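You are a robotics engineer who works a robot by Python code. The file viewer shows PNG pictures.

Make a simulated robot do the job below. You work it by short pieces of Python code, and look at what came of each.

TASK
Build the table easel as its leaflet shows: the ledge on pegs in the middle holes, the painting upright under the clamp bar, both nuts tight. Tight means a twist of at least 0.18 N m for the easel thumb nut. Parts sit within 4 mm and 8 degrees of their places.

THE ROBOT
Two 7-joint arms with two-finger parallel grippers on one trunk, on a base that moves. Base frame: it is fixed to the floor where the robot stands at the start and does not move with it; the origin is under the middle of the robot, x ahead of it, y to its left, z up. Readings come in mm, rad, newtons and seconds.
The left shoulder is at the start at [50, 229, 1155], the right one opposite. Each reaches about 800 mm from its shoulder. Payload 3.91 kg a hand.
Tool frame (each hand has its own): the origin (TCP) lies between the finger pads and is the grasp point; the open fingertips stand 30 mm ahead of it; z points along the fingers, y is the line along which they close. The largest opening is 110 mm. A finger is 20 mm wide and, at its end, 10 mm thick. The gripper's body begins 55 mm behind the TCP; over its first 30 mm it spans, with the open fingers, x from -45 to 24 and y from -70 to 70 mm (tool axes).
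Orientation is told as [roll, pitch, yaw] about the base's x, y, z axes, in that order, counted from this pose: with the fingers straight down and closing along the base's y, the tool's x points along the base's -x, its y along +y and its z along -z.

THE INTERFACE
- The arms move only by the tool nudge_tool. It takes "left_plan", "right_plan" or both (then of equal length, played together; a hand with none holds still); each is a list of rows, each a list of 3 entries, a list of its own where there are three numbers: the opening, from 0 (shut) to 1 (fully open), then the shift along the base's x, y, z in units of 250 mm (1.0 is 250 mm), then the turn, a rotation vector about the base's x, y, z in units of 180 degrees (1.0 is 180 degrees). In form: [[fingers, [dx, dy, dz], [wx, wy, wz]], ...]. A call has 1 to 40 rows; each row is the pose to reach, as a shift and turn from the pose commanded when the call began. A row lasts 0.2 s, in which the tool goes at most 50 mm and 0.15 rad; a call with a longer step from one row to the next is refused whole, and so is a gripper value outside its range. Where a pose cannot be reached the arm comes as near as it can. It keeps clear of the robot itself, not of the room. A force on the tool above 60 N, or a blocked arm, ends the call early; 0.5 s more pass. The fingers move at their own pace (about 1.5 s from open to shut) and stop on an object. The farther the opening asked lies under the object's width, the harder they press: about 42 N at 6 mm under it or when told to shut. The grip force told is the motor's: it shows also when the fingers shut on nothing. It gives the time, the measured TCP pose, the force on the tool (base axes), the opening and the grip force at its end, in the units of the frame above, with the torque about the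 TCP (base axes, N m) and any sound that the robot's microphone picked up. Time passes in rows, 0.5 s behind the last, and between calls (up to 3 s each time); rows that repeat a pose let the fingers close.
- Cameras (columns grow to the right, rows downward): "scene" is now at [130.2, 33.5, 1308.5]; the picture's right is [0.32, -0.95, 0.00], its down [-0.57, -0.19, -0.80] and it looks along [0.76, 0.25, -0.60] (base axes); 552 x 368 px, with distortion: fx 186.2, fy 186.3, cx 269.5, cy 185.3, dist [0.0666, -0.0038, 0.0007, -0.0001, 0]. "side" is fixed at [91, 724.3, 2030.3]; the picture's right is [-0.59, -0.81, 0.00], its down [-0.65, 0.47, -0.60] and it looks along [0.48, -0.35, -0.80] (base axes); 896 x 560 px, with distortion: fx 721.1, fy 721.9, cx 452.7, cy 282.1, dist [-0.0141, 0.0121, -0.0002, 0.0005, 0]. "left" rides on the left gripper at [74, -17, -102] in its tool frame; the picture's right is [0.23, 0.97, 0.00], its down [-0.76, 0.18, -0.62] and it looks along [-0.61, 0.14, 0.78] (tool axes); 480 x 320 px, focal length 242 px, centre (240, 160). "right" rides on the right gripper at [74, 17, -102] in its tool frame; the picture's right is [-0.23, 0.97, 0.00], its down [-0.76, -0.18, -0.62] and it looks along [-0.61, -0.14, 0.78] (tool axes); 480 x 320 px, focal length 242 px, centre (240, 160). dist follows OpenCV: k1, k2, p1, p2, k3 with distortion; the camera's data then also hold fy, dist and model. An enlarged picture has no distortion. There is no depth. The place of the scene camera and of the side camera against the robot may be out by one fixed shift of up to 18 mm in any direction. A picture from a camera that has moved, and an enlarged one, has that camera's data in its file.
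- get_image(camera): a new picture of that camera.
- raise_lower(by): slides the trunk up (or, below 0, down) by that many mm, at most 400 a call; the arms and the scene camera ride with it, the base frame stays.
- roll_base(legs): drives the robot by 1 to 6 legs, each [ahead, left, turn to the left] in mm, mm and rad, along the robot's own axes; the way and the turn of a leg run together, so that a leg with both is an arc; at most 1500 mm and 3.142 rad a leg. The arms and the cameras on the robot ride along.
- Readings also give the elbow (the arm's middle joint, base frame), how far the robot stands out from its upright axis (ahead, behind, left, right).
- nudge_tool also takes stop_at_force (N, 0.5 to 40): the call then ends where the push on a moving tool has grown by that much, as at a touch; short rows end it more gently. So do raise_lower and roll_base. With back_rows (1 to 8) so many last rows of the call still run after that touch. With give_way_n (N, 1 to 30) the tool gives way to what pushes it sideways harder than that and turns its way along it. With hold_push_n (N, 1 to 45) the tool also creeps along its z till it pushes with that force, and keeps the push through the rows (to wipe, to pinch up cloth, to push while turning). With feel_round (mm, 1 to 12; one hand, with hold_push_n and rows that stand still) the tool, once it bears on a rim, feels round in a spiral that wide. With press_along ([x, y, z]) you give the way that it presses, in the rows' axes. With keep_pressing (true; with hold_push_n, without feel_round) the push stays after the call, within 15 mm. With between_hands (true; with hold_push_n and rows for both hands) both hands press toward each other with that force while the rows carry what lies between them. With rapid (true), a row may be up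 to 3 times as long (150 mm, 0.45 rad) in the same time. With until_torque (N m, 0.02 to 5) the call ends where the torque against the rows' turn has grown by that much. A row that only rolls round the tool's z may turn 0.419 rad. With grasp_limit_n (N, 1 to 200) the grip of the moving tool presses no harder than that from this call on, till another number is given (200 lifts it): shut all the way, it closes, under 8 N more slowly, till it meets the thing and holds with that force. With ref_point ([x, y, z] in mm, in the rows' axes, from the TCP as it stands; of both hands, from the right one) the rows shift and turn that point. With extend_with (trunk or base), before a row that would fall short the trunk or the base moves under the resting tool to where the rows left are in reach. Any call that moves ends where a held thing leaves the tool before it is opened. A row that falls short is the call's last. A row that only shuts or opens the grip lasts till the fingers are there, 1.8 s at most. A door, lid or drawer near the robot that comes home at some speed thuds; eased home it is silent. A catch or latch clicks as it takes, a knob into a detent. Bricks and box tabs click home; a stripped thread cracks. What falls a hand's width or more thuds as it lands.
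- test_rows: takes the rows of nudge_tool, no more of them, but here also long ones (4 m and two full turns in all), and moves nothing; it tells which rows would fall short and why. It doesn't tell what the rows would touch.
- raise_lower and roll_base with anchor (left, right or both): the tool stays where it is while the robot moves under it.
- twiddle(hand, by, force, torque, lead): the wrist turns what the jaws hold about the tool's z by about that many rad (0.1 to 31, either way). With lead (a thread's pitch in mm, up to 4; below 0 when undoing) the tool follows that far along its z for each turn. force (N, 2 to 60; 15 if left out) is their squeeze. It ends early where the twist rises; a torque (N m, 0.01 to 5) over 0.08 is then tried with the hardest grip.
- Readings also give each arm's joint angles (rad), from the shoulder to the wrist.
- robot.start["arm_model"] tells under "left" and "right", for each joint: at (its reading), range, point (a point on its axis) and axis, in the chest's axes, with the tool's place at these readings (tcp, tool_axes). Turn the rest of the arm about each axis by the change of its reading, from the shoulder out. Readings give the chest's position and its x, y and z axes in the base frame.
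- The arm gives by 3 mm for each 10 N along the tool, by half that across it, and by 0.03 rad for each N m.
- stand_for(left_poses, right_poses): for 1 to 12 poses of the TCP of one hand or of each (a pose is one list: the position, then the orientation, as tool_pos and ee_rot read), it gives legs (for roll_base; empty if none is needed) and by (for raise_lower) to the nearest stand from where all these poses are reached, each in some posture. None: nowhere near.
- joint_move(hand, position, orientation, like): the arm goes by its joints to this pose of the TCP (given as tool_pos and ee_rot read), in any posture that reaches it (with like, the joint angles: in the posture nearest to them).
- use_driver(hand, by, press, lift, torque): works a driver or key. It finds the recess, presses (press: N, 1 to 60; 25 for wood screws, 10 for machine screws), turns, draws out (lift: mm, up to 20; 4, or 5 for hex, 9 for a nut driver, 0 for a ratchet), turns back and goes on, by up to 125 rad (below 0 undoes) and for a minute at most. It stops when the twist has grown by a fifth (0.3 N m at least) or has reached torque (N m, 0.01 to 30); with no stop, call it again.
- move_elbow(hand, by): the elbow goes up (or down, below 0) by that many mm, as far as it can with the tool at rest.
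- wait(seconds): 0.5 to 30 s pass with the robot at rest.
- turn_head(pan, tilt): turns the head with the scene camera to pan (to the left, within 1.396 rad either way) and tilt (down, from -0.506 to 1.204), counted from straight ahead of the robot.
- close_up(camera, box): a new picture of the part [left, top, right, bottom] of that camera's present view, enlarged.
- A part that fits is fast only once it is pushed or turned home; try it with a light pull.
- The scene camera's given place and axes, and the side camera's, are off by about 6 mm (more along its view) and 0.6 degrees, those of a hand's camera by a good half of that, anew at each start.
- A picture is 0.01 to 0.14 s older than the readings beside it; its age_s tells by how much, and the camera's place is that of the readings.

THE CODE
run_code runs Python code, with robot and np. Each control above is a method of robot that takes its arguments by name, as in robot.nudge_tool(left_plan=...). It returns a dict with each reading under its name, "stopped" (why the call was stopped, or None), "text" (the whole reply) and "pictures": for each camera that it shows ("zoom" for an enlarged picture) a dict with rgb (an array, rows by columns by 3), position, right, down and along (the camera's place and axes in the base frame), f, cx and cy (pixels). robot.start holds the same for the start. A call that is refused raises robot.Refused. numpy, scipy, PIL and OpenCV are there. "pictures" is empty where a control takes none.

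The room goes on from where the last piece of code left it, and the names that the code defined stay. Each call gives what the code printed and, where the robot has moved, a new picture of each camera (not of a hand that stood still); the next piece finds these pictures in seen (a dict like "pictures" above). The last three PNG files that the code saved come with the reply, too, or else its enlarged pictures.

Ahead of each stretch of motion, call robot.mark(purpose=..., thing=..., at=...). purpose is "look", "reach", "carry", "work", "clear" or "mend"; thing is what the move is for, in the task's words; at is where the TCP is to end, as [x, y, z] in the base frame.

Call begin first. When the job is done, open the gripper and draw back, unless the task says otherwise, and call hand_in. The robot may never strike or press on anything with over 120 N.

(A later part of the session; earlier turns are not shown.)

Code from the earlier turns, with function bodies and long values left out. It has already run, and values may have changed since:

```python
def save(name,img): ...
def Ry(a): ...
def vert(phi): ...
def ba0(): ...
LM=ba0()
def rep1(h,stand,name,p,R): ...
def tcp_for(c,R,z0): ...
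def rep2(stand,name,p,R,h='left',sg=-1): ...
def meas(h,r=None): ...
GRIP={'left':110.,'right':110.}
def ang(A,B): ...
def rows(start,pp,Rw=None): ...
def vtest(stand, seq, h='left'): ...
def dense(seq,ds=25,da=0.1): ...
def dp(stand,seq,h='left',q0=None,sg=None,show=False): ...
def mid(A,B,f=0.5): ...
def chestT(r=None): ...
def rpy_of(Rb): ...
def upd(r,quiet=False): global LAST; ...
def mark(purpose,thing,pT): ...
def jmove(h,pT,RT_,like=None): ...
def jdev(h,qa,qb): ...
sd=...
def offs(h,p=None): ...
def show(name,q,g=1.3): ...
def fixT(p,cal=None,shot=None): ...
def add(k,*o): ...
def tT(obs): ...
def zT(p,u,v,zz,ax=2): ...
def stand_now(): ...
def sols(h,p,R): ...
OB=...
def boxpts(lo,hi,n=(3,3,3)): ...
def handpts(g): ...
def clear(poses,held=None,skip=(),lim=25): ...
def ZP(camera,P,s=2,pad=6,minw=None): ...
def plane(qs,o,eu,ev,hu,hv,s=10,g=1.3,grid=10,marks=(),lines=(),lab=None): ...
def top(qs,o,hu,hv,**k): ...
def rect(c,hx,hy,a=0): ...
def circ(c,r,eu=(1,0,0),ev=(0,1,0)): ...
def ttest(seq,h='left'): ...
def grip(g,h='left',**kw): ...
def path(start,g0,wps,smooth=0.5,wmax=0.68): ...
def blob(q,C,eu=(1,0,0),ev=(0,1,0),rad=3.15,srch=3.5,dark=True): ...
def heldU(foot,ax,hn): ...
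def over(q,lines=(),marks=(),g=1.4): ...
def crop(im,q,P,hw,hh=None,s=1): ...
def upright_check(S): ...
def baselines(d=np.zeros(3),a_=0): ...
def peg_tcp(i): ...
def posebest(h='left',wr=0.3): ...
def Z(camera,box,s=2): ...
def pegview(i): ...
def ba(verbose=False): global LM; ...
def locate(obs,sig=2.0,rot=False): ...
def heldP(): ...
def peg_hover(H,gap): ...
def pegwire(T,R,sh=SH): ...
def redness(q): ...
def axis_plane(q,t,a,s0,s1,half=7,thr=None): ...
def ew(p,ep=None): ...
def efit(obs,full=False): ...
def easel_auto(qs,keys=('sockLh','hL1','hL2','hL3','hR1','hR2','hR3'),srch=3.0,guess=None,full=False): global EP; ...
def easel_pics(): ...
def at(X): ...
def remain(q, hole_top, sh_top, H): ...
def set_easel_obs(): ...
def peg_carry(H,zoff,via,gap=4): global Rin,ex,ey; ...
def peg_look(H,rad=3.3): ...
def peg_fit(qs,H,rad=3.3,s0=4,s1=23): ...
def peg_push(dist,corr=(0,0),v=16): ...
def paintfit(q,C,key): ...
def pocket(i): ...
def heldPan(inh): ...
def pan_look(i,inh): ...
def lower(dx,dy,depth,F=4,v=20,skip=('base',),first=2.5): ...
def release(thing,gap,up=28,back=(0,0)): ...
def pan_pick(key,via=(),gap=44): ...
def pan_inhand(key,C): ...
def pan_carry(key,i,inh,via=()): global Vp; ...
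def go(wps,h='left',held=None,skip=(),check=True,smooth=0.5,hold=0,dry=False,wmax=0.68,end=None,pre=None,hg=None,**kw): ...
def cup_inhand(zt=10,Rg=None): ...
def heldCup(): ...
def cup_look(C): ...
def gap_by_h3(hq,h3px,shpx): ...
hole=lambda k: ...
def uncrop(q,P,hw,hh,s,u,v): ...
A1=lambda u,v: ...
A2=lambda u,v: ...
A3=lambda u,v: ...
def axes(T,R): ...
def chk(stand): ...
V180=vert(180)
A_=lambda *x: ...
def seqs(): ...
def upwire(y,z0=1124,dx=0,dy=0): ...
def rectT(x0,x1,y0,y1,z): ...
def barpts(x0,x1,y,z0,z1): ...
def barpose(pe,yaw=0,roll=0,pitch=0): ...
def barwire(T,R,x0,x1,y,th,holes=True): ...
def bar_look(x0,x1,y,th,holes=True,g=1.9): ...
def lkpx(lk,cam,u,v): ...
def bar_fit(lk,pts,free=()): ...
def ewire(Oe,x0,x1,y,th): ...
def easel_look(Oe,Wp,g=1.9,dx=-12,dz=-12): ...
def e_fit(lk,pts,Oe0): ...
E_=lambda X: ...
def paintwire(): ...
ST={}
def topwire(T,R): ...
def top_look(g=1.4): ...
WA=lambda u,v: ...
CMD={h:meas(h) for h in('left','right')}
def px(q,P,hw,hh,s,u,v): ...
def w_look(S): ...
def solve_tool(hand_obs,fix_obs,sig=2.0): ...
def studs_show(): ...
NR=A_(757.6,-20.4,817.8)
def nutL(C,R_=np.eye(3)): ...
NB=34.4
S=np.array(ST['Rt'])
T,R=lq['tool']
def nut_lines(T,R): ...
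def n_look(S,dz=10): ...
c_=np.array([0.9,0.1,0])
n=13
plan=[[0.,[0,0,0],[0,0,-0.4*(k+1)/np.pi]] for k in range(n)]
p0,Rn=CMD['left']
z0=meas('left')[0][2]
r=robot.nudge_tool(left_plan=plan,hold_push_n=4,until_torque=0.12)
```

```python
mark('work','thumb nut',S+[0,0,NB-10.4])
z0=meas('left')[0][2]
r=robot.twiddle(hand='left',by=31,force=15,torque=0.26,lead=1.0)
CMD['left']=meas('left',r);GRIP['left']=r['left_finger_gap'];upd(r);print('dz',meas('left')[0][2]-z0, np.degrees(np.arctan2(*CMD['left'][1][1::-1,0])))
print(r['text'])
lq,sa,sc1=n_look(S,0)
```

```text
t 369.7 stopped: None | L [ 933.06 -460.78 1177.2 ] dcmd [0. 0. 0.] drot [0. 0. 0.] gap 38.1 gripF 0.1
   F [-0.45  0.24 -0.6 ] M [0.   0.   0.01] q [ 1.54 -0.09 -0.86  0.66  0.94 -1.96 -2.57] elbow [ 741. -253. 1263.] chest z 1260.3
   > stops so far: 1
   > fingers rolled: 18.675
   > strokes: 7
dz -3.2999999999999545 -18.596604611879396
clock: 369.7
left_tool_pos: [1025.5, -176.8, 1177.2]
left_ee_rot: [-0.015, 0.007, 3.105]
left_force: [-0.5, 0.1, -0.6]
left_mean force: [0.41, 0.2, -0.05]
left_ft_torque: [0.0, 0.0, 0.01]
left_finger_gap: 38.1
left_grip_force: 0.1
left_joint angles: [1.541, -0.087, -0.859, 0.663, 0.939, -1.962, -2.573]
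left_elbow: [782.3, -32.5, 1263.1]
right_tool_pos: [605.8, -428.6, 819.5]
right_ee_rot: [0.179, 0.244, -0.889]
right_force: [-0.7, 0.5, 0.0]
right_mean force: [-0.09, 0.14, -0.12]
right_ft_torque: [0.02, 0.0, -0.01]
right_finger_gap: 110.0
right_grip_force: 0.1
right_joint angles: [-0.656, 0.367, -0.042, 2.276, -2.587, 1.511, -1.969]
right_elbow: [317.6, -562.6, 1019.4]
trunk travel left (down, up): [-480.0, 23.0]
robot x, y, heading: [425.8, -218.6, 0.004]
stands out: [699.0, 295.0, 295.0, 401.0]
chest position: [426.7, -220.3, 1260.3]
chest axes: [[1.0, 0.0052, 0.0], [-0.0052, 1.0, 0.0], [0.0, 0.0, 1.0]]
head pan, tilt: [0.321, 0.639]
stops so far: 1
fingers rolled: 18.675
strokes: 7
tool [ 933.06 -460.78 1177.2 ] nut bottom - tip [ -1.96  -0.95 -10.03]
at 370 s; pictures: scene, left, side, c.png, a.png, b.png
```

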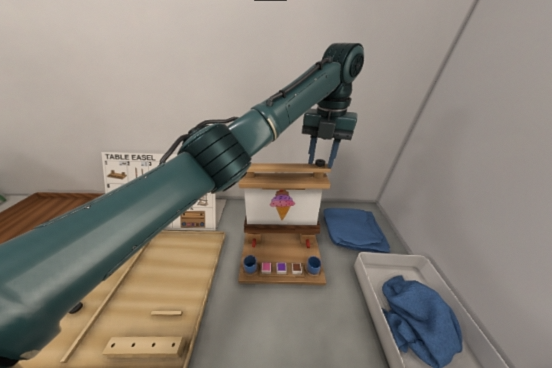

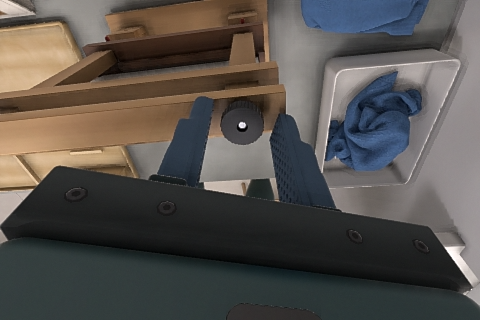

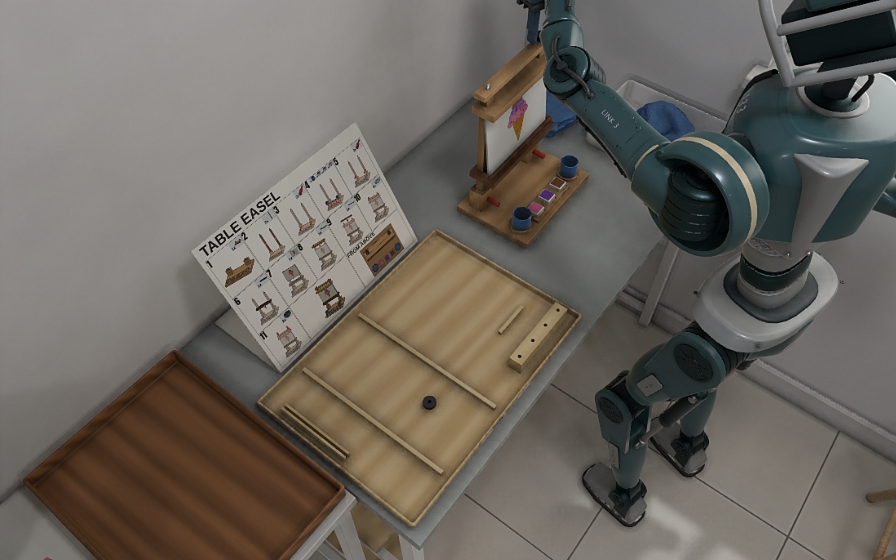

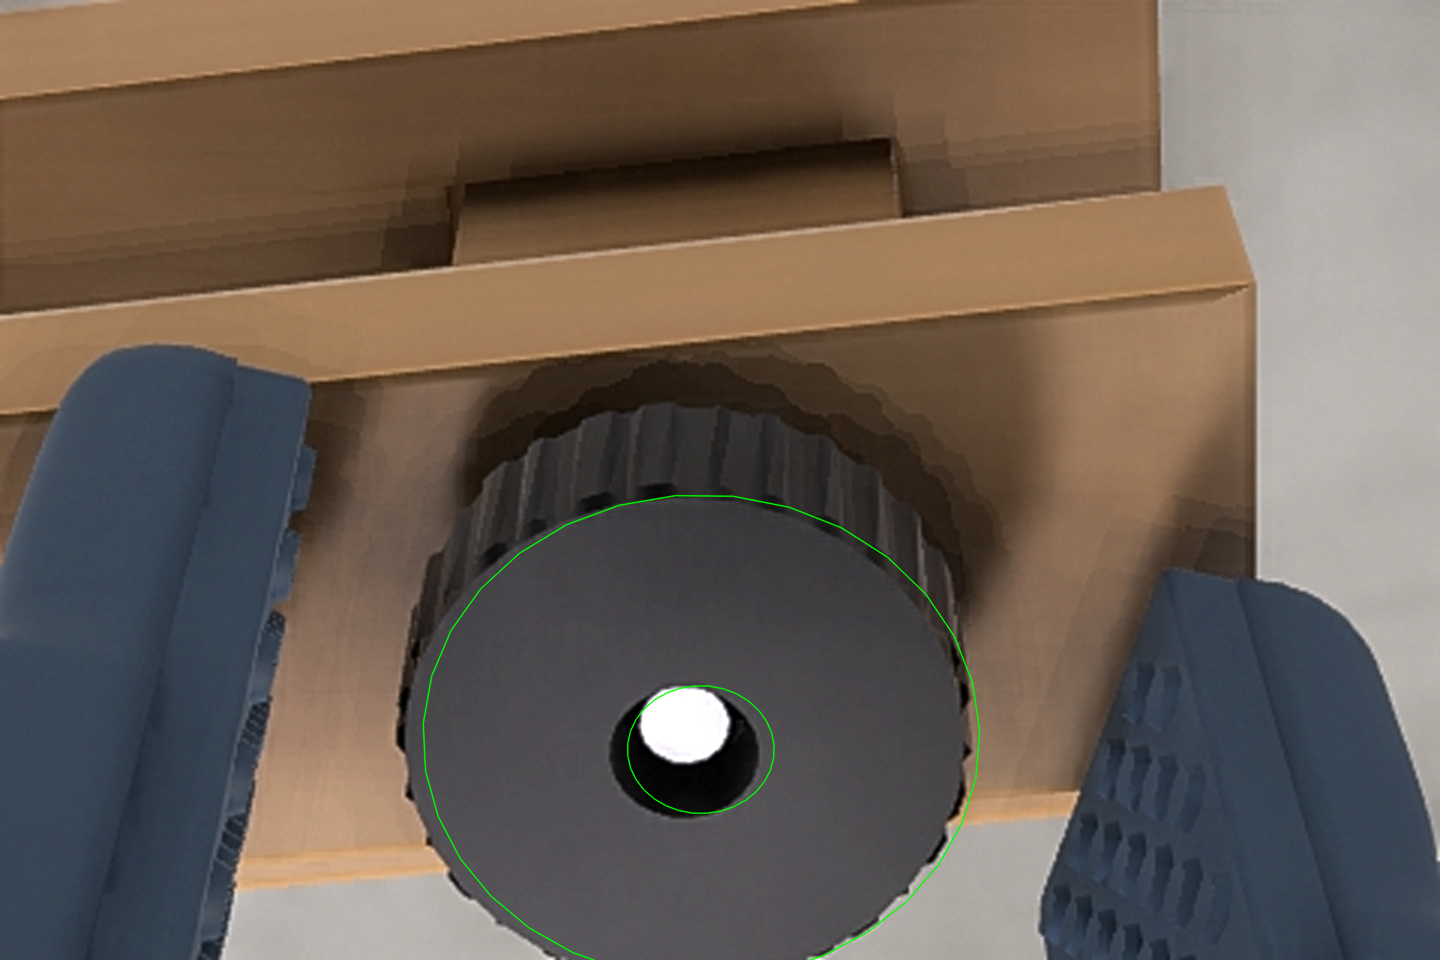

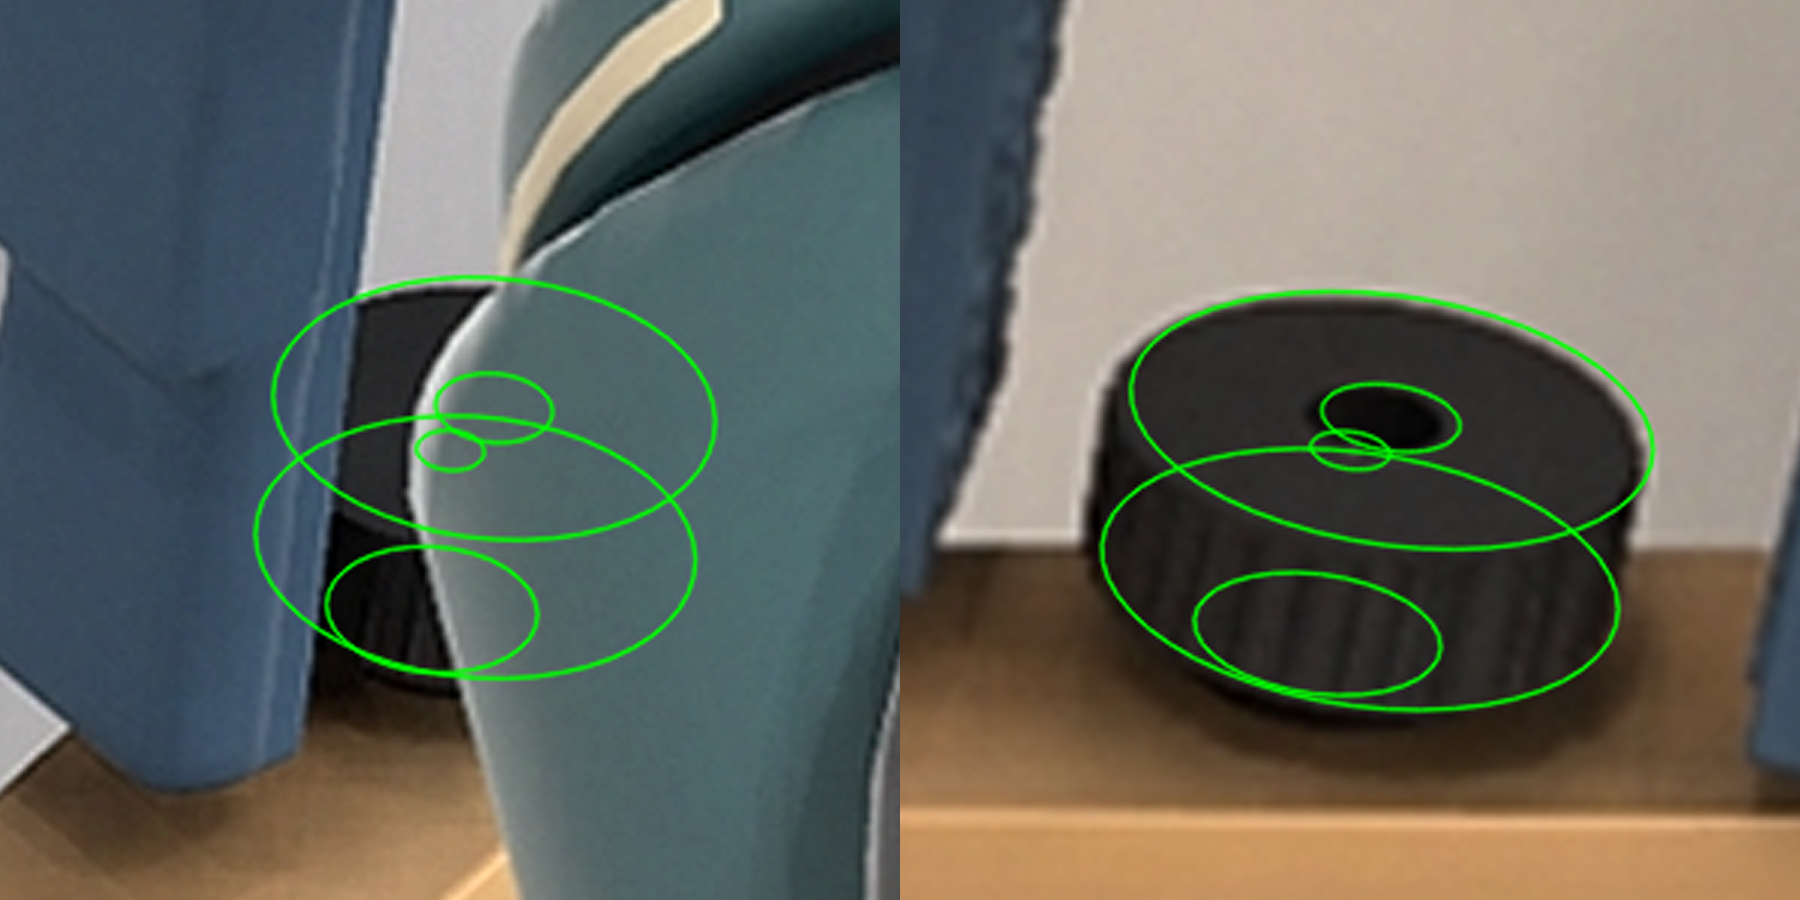

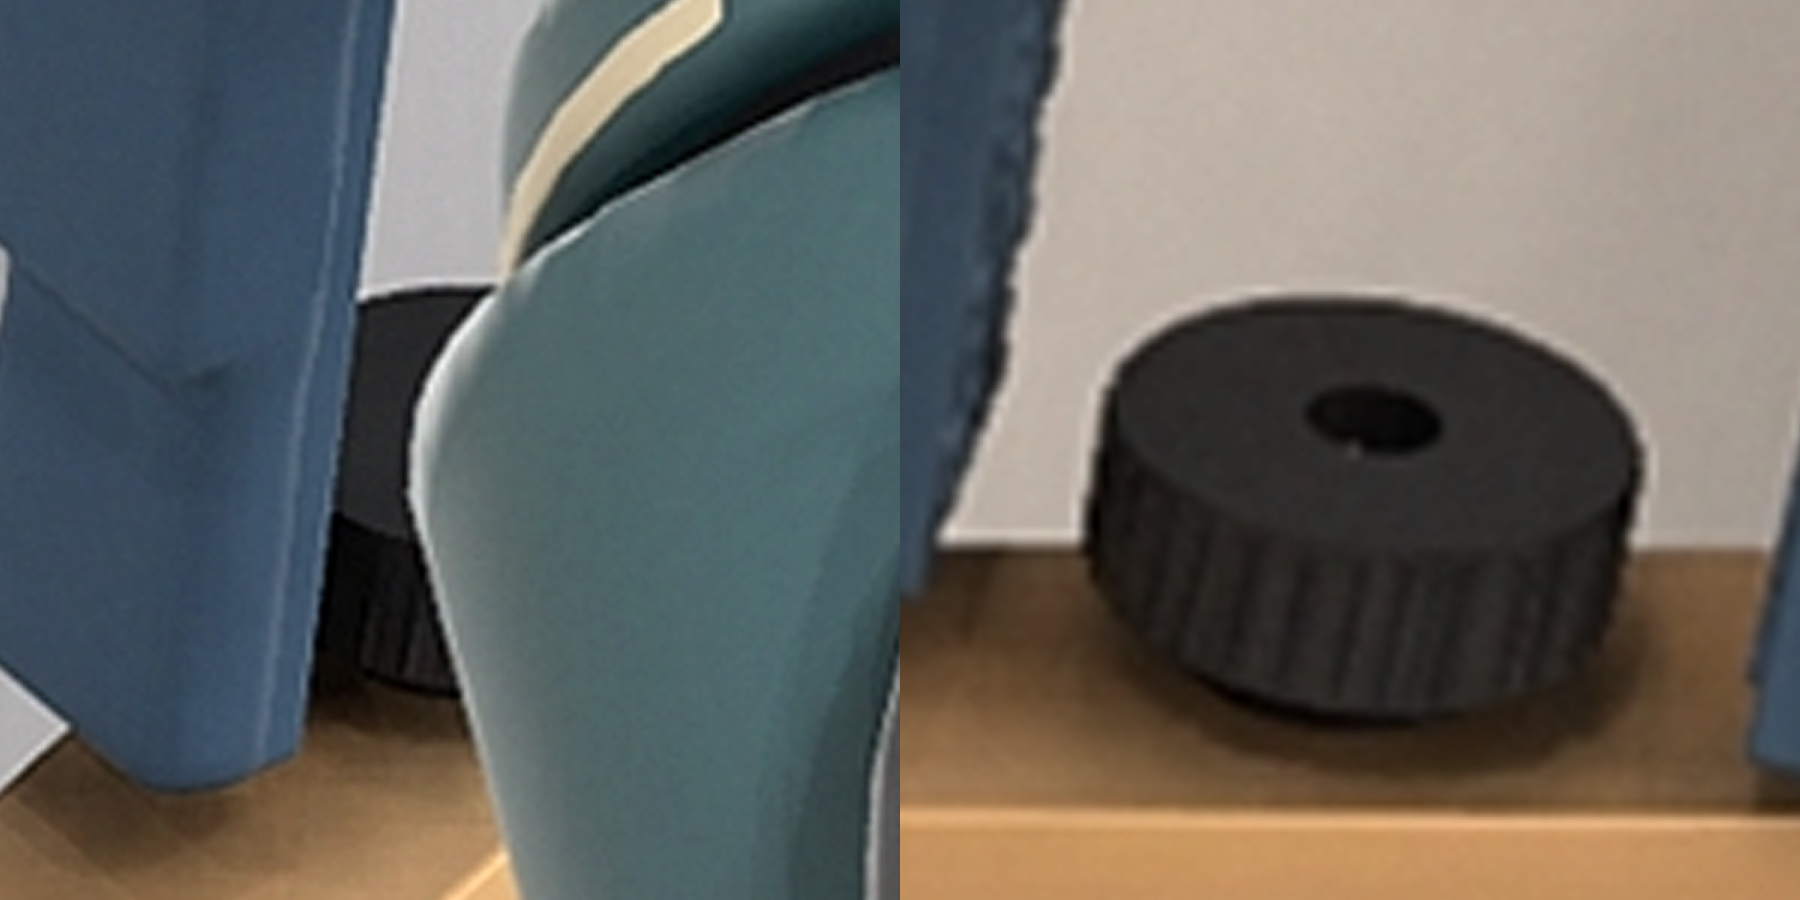

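```python
print([k for k in r if not k.startswith(('left_','right_'))])
mark('work','thumb nut',S+[0,0,NB-10.4])
z0=meas('left')[0][2]
r=robot.twiddle(hand='left',by=12,force=15,torque=0.26,lead=1.0)
CMD['left']=meas('left',r);GRIP['left']=r['left_finger_gap'];upd(r);print('dz',meas('left')[0][2]-z0, np.degrees(np.arctan2(*CMD['left'][1][1::-1,0])))
print(r['text'])
lq,sa,sc1=n_look(S,0)
```

```text
['stopped', 'text', 'clock', 'trunk travel left (down, up)', 'robot x, y, heading', 'stands out', 'chest position', 'chest axes', 'head pan, tilt', 'stops so far', 'fingers rolled', 'strokes', 'pictures']
t 403.9 stopped: the twist at the wrist rose to the torque asked for | L [ 934.79 -460.56 1176.1 ] dcmd [0. 0. 0.] drot [0. 0. 0.] gap 38.4 gripF 0.1
   F [ 0.19 -0.06 -0.7 ] M [ 0.    0.   -0.02] q [ 1.5  -0.14 -0.65  0.64  0.71 -2.01 -0.34] elbow [ 736. -264. 1252.] chest z 1260.3
   > stops so far: 1
   > fingers rolled: 3.962
   > strokes: 4
   > stopped: the twist at the wrist rose to the torque asked for
dz -1.1000000000001364 112.90782668994832
clock: 403.9
left_tool_pos: [1027.1, -176.1, 1176.1]
left_ee_rot: [0.007, 0.004, -0.883]
left_force: [0.2, 0.0, -0.7]
left_mean force: [0.03, 0.17, 0.12]
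left_ft_torque: [0.0, 0.0, -0.02]
left_finger_gap: 38.4
left_grip_force: 0.1
left_joint angles: [1.499, -0.141, -0.653, 0.644, 0.712, -2.009, -0.342]
left_elbow: [780.6, -44.6, 1252.3]
right_tool_pos: [605.7, -428.6, 819.5]
right_ee_rot: [0.179, 0.244, -0.889]
right_force: [-0.6, 0.7, 0.0]
right_mean force: [0.08, 0.08, -0.22]
right_ft_torque: [0.0, 0.01, 0.01]
right_finger_gap: 110.0
right_grip_force: 0.1
right_joint angles: [-0.656, 0.367, -0.042, 2.276, -2.587, 1.511, -1.969]
right_elbow: [317.6, -562.6, 1019.4]
trunk travel left (down, up): [-480.0, 23.0]
robot x, y, heading: [425.8, -218.6, 0.004]
stands out: [659.0, 295.0, 295.0, 401.0]
chest position: [426.7, -220.3, 1260.3]
chest axes: [[1.0, 0.0052, 0.0], [-0.0052, 1.0, 0.0], [0.0, 0.0, 1.0]]
head pan, tilt: [0.321, 0.639]
stops so far: 1
fingers rolled: 3.962
strokes: 4
stopped: the twist at the wrist rose to the torque asked for
tool [ 934.79 -460.56 1176.1 ] nut bottom - tip [ -0.45  -0.92 -11.14]
at 404 s; pictures: scene, left, side, c.png, a.png, b.png
```

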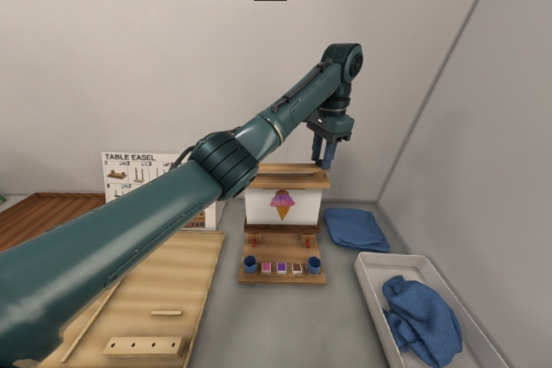

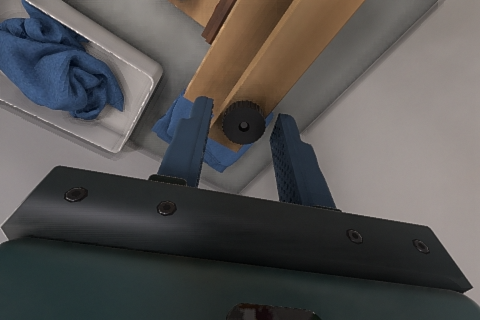

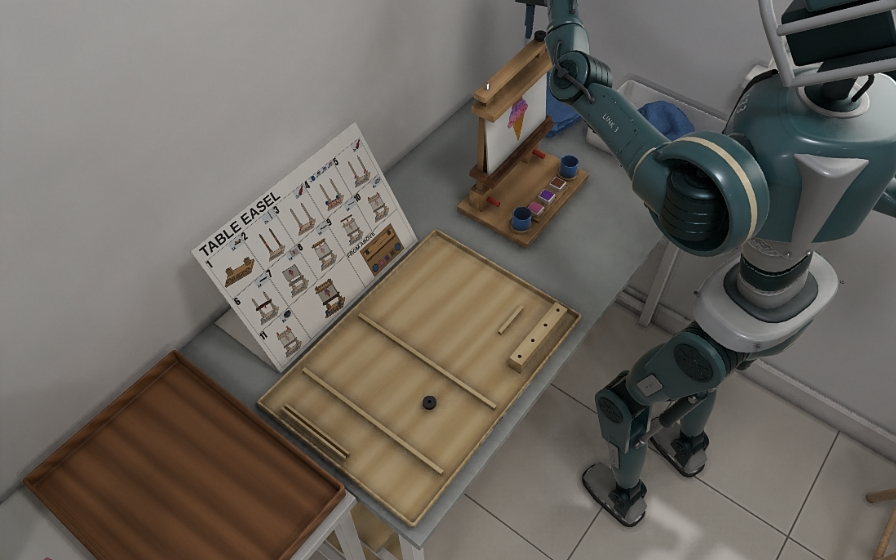

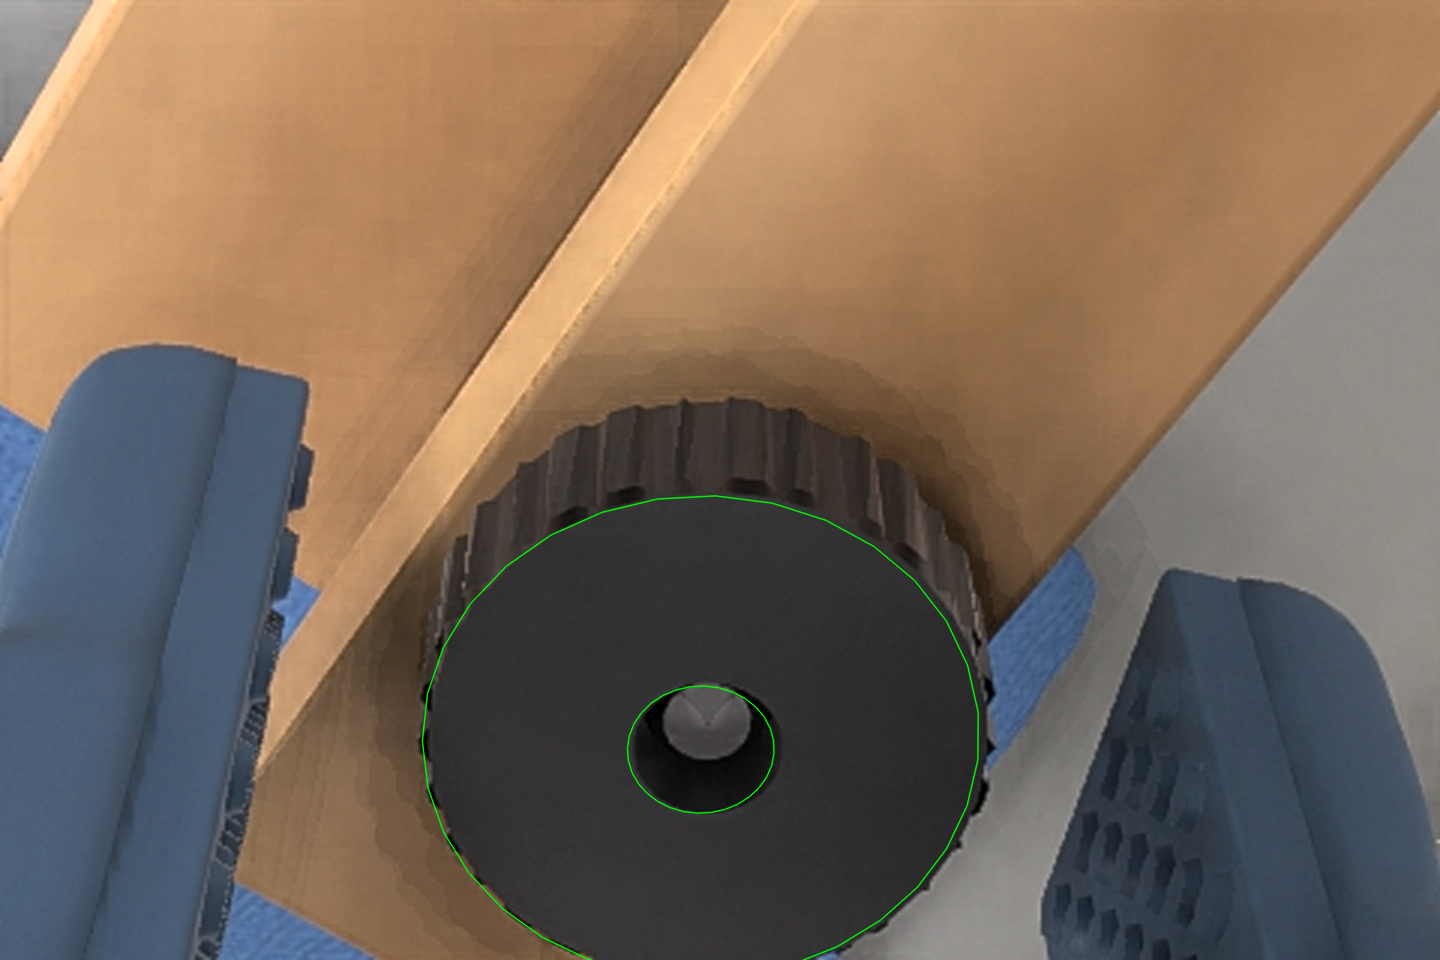

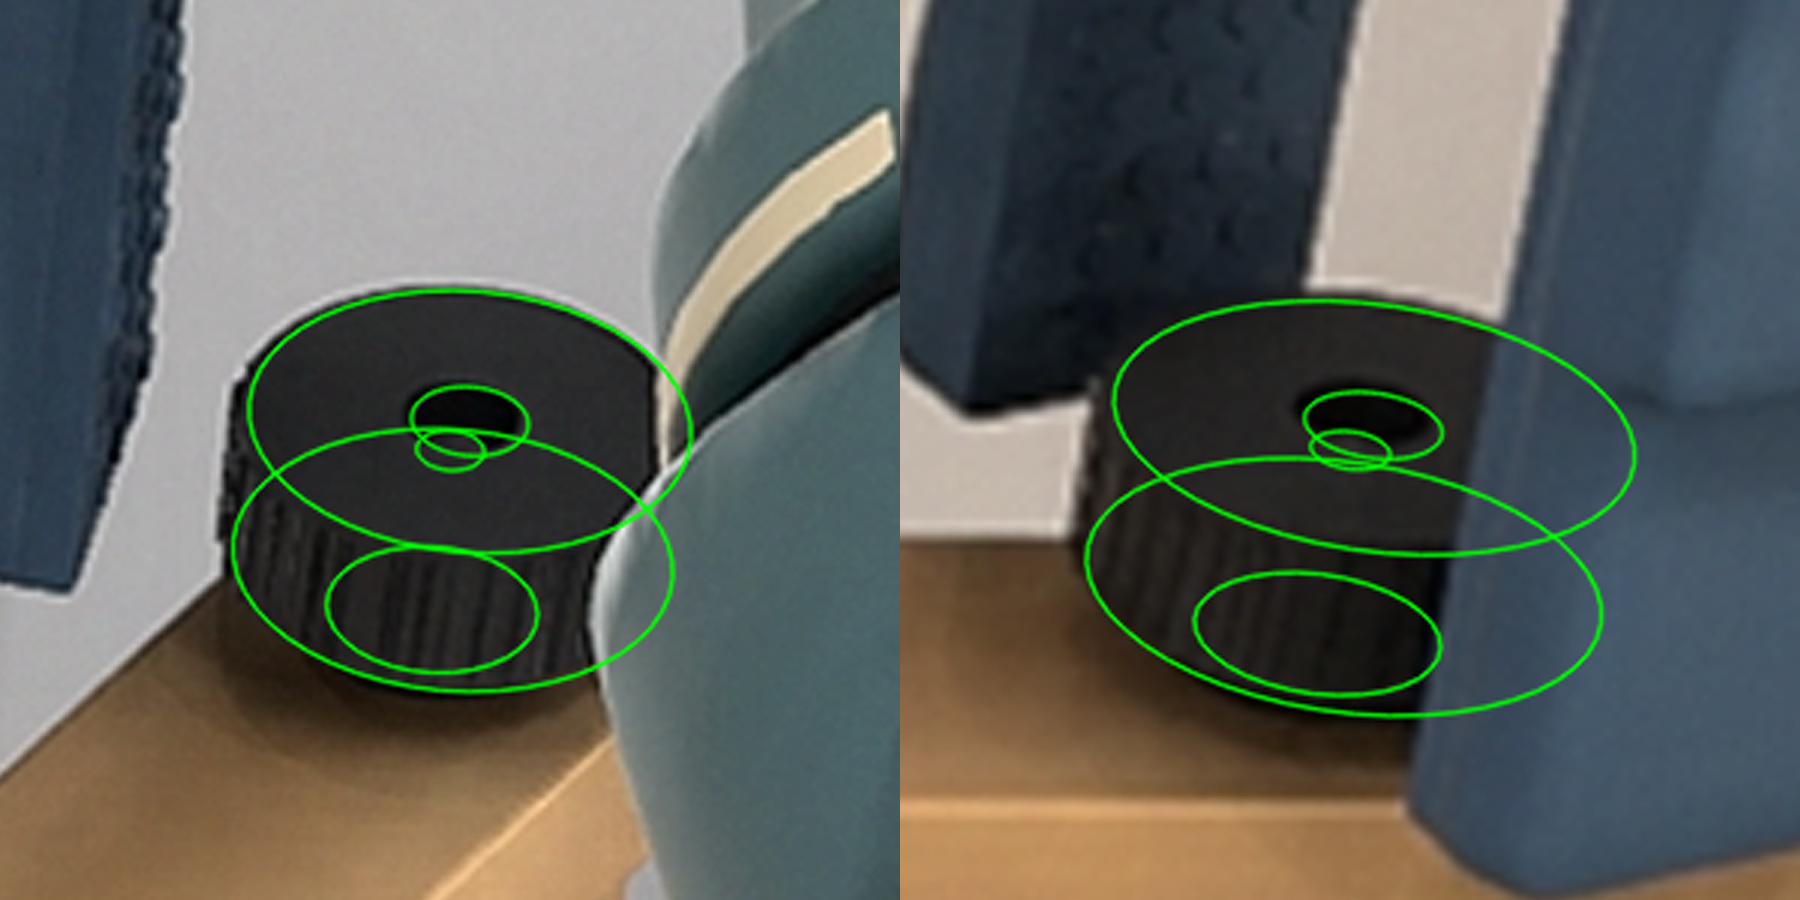

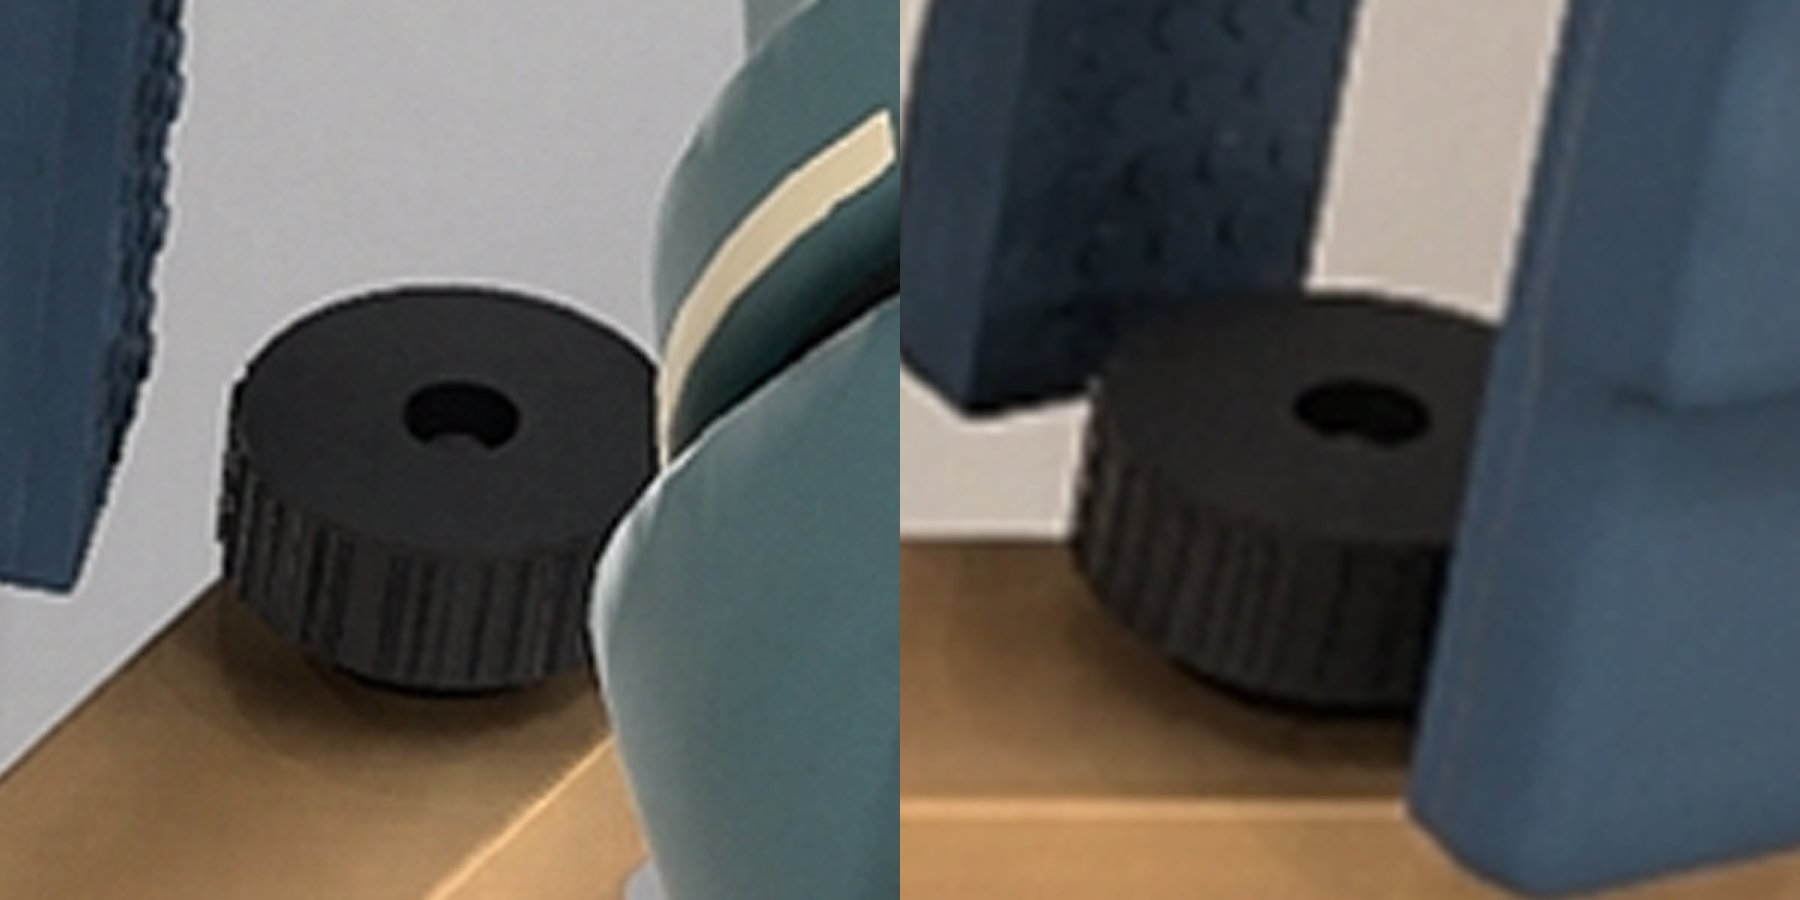

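```python
NLp=np.array(LM['nutL']);print(NLp,NR,LM['nutR'])
sa=ZP('side',[NLp],2);sc1=ZP('scene',[NLp],3)
L=[circ(NLp,12.5),circ(NLp,3.3),circ(NLp-[0,0,9],12.5)]
save('a.png',np.hstack([crop(over(sa,L,g=1.7),sa,NLp,150,150,3),crop(over(sc1,L,g=1.5),sc1,NLp,150,150,3)]))
SL=np.array(ST['Lt'])
sb=ZP('side',[SL],2)
L=[circ(SL,1.9),circ(SL-[0,0,1.6],3),circ(SL-[0,0,10.4],6)]
save('b.png',crop(over(sb,L,g=1.5),sb,SL,110,110,4))
p0,Rn=CMD['left']
for ph in (120,150,180,210):
    hovN=NLp+[0,0,21.3+25]
    wps=[(p0+[0,0,30],Rn,None,110),(p0+[-60,45,45],vert(118),None,220),((770,-230,1170),vert(113+(ph-113)*0.45),None,260),((715,60,1000),vert(113+(ph-113)*0.9),None,260),(hovN+[0,-4,25],vert(ph),None,200),(hovN,vert(ph),None,80)]
    try:
        pp=go(wps,dry=True,skip=('nutL','nutR'));print(ph,'ok')
    except Exception as e: print(ph,e)
```

```text
[710.52 191.77 818.26] [757.6 -20.4 817.8] [757.32 -20.06 818.19]
near: {'upR': (6.8, 0, (10, 19, 30)), 'topE': (9.6, 0, (-10, -19, 30))}
23 rows
120 ok
near: {'upR': (6.8, 0, (10, 19, 30)), 'topE': (9.6, 0, (-10, -19, 30))}
23 rows
150 ok
near: {'upR': (6.8, 0, (10, 19, 30)), 'topE': (9.6, 0, (-10, -19, 30))}
23 rows
180 ok
near: {'upR': (6.8, 0, (10, 19, 30)), 'topE': (9.8, 0, (-10, -19, 30))}
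23 rows
210 ok
at 404 s; pictures: scene, side, a.png, b.png
```

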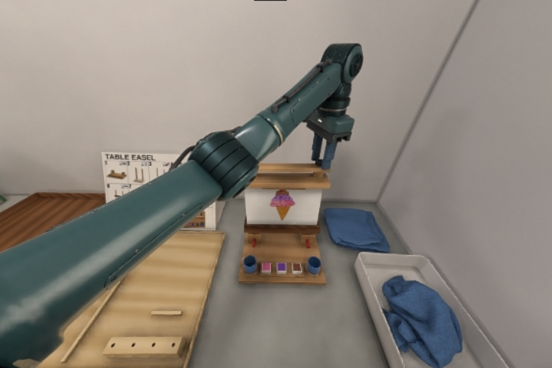

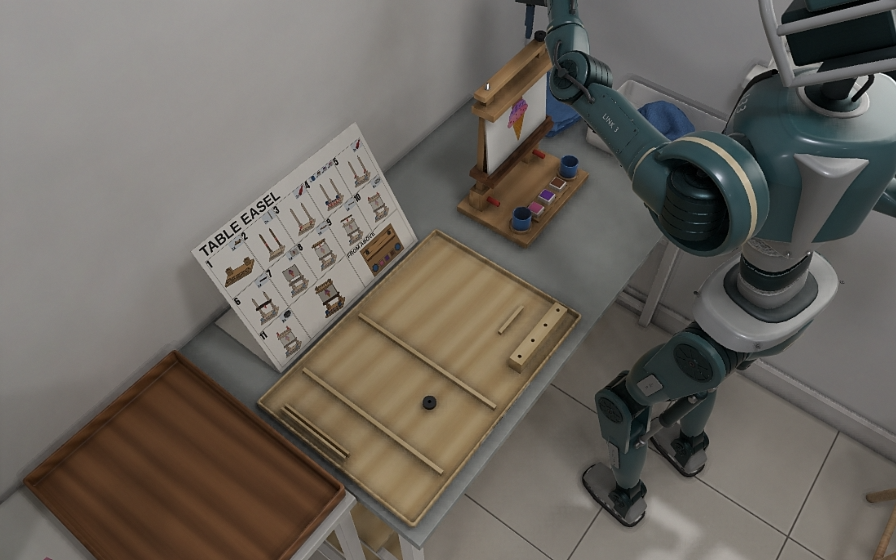

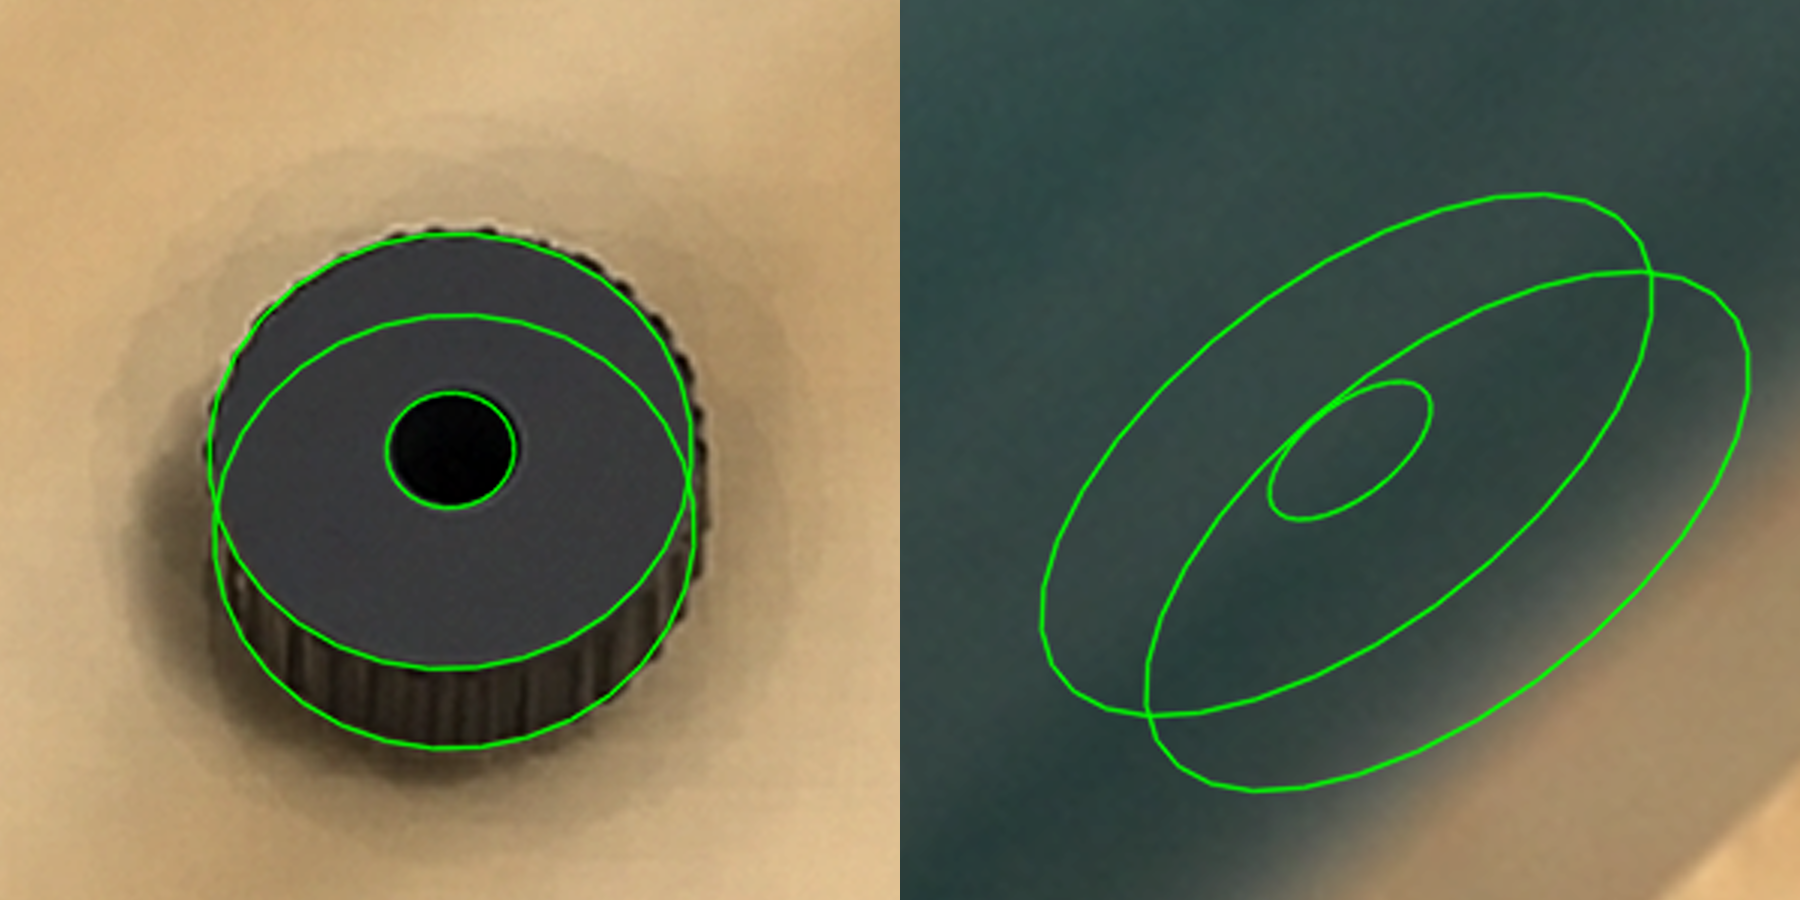

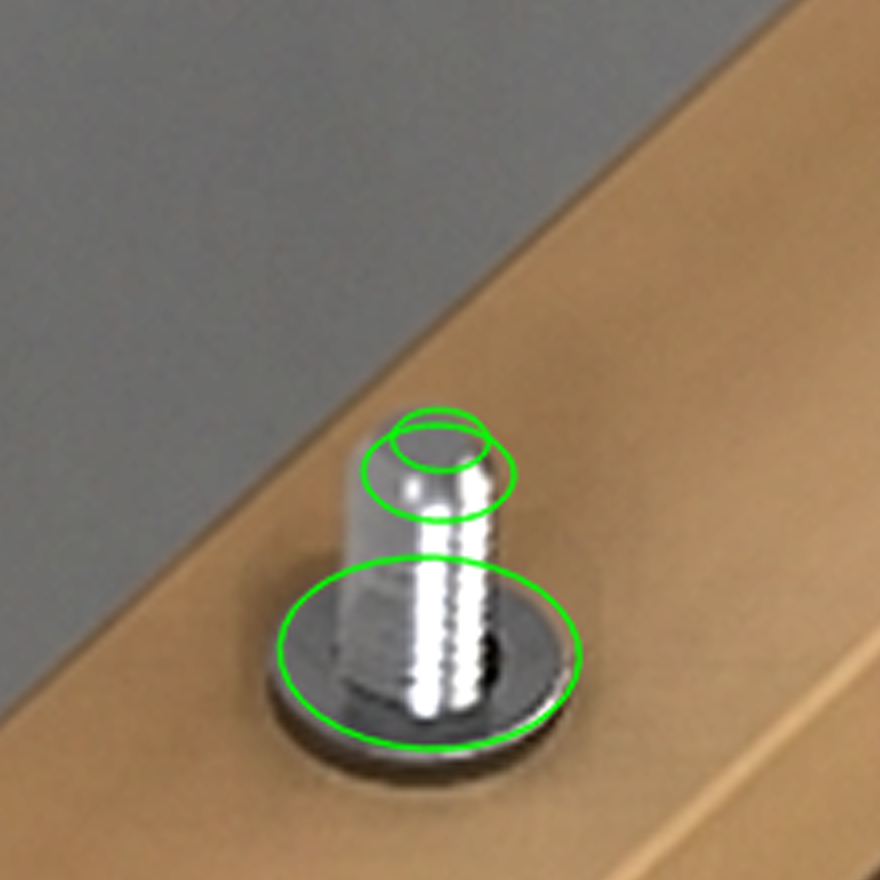

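```python
CMD['left']=(np.array([935.2,-459.5,1176.2]),vert(112.9));GRIP['left']=38.4
p0,Rn=CMD['left'];ph=180
NLp=np.array([710.4,191.7,817.9]);tg=NLp+[0,0,21.3]
wps=[(p0+[0,0,30],Rn,None,110),(p0+[-60,45,45],vert(118),None,220),((770,-230,1170),vert(143),None,260),((715,60,1000),vert(173),None,260),(tg+[0,-4,50],V180,None,200),(tg+[0,0,18],V180,None,90),(tg,V180,38,45)]
mark('reach','thumb nut',tg)
r=go(wps,skip=('nutL','nutR'))
lq=Z('left',[195,80,295,147],3);T,R=lq['tool'];print(T)
save('c.png',over(lq,nutL(T+R@[0,0,21.3]),g=1.2))
ts=ZP('side',[SL,S],2);tc=ZP('scene',[SL,S],3)
L=[circ(SL,1.9),circ(SL-[0,0,1.6],3),circ(SL-[0,0,10.4],6)]
sb=ZP('side',[SL],2);sd=ZP('scene',[SL],3)
save('a.png',np.hstack([crop(over(sb,L,g=1.5),sb,SL,110,110,4),crop(over(sd,L,g=1.4),sd,SL,110,110,4)]))
```

```text
near: {'upR': (7.4, 0, (-10, -19, 30)), 'topE': (9.9, 0, (10, 19, 30)), 'tray': (4.2, 24, (-10, 19, 30)), 'table': (9.2, 24, (-10, 19, 30))}
25 rows
Traceback (most recent call last):
  File "code177", line 6, in <module>
    r=go(wps,skip=('nutL','nutR'))
  File "code78", line 16, in go
    r=robot.nudge_tool(**{h+'_plan':rw},**kw)
Refused: row 7 steps farther than a row can; nothing moved
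at 404 s; pictures: scene, side
```

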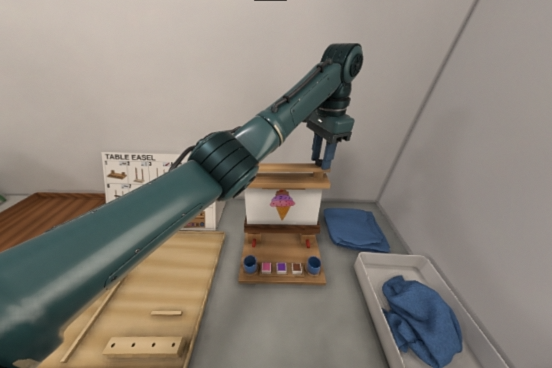

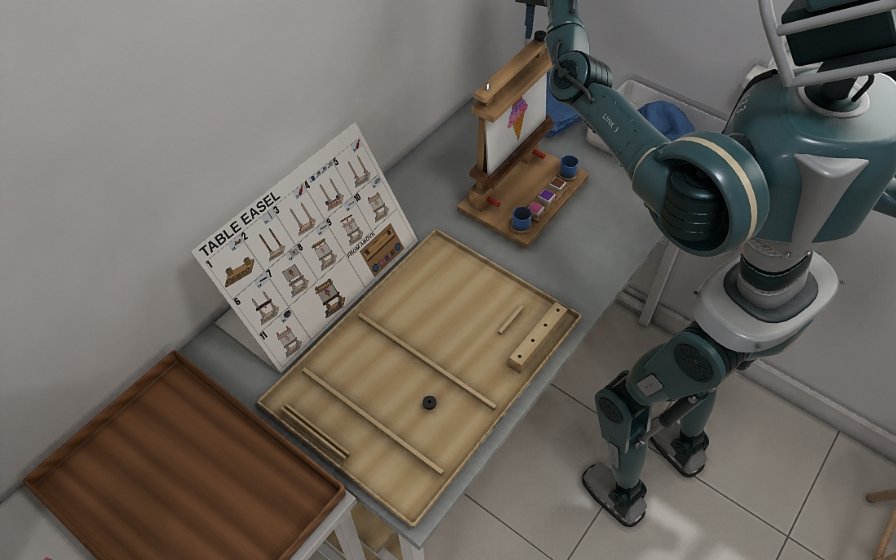

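```python
wps=[(p0+[0,0,30],Rn,None,110),(p0+[-60,45,45],vert(118),None,220),((770,-230,1170),vert(143),None,240),((715,60,1000),vert(173),None,240),(tg+[0,-4,50],V180,None,200),(tg+[0,0,18],V180,None,90),(tg,V180,38,45)]
pp=go(wps,skip=('nutL','nutR'),dry=True)
print([np.round(p-p0,1) for p,R,g in pp[:4]]);print([np.round(p-tg,1) for p,R,g in pp[-6:]])
assert all(np.hypot(*(p-p0)[:2])<3 or (p-p0)[2]>18 for p,R,g in pp[:4])
mark('reach','thumb nut',tg)
r=go(wps,skip=('nutL','nutR'))
lq=Z('left',[195,80,295,147],3);T,R=lq['tool'];print(T)
save('c.png',over(lq,nutL(T+R@[0,0,21.3]),g=1.2))
L=[circ(SL,1.9),circ(SL-[0,0,1.6],3),circ(SL-[0,0,10.4],6)]
sb=ZP('side',[SL],2);sd=ZP('scene',[SL],3)
save('a.png',np.hstack([crop(over(sb,L,g=1.5),sb,SL,110,110,4),crop(over(sd,L,g=1.4),sd,SL,110,110,4)]))
```

```text
near: {'upR': (7.4, 0, (-10, -19, 30)), 'topE': (9.9, 0, (10, 19, 30)), 'tray': (4.2, 25, (-10, 19, 30)), 'table': (9.2, 25, (-10, 19, 30))}
26 rows
[array([0. , 0. , 4.7]), array([-2.9,  2.2, 16.2]), array([-17.6,  13.2,  30.5]), array([-43.3,  35.8,  38.4])]
[array([  0.3, -10.6,  49.3]), array([ 0. , -1.8, 30.6]), array([-0. , -0.4, 16.9]), array([-0. , -0. ,  7.1]), array([-0. , -0. ,  1.9]), array([-0., -0.,  0.])]
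Traceback (most recent call last):
  File "code178", line 4, in <module>
    assert all(np.hypot(*(p-p0)[:2])<3 or (p-p0)[2]>18 for p,R,g in pp[:4])
           ~~~^^^^^^^^^^^^^^^^^^^^^^^^^^^^^^^^^^^^^^^^^^^^^^^^^^^^^^^^^^^^^
AssertionError
at 404 s; pictures: scene, side
```

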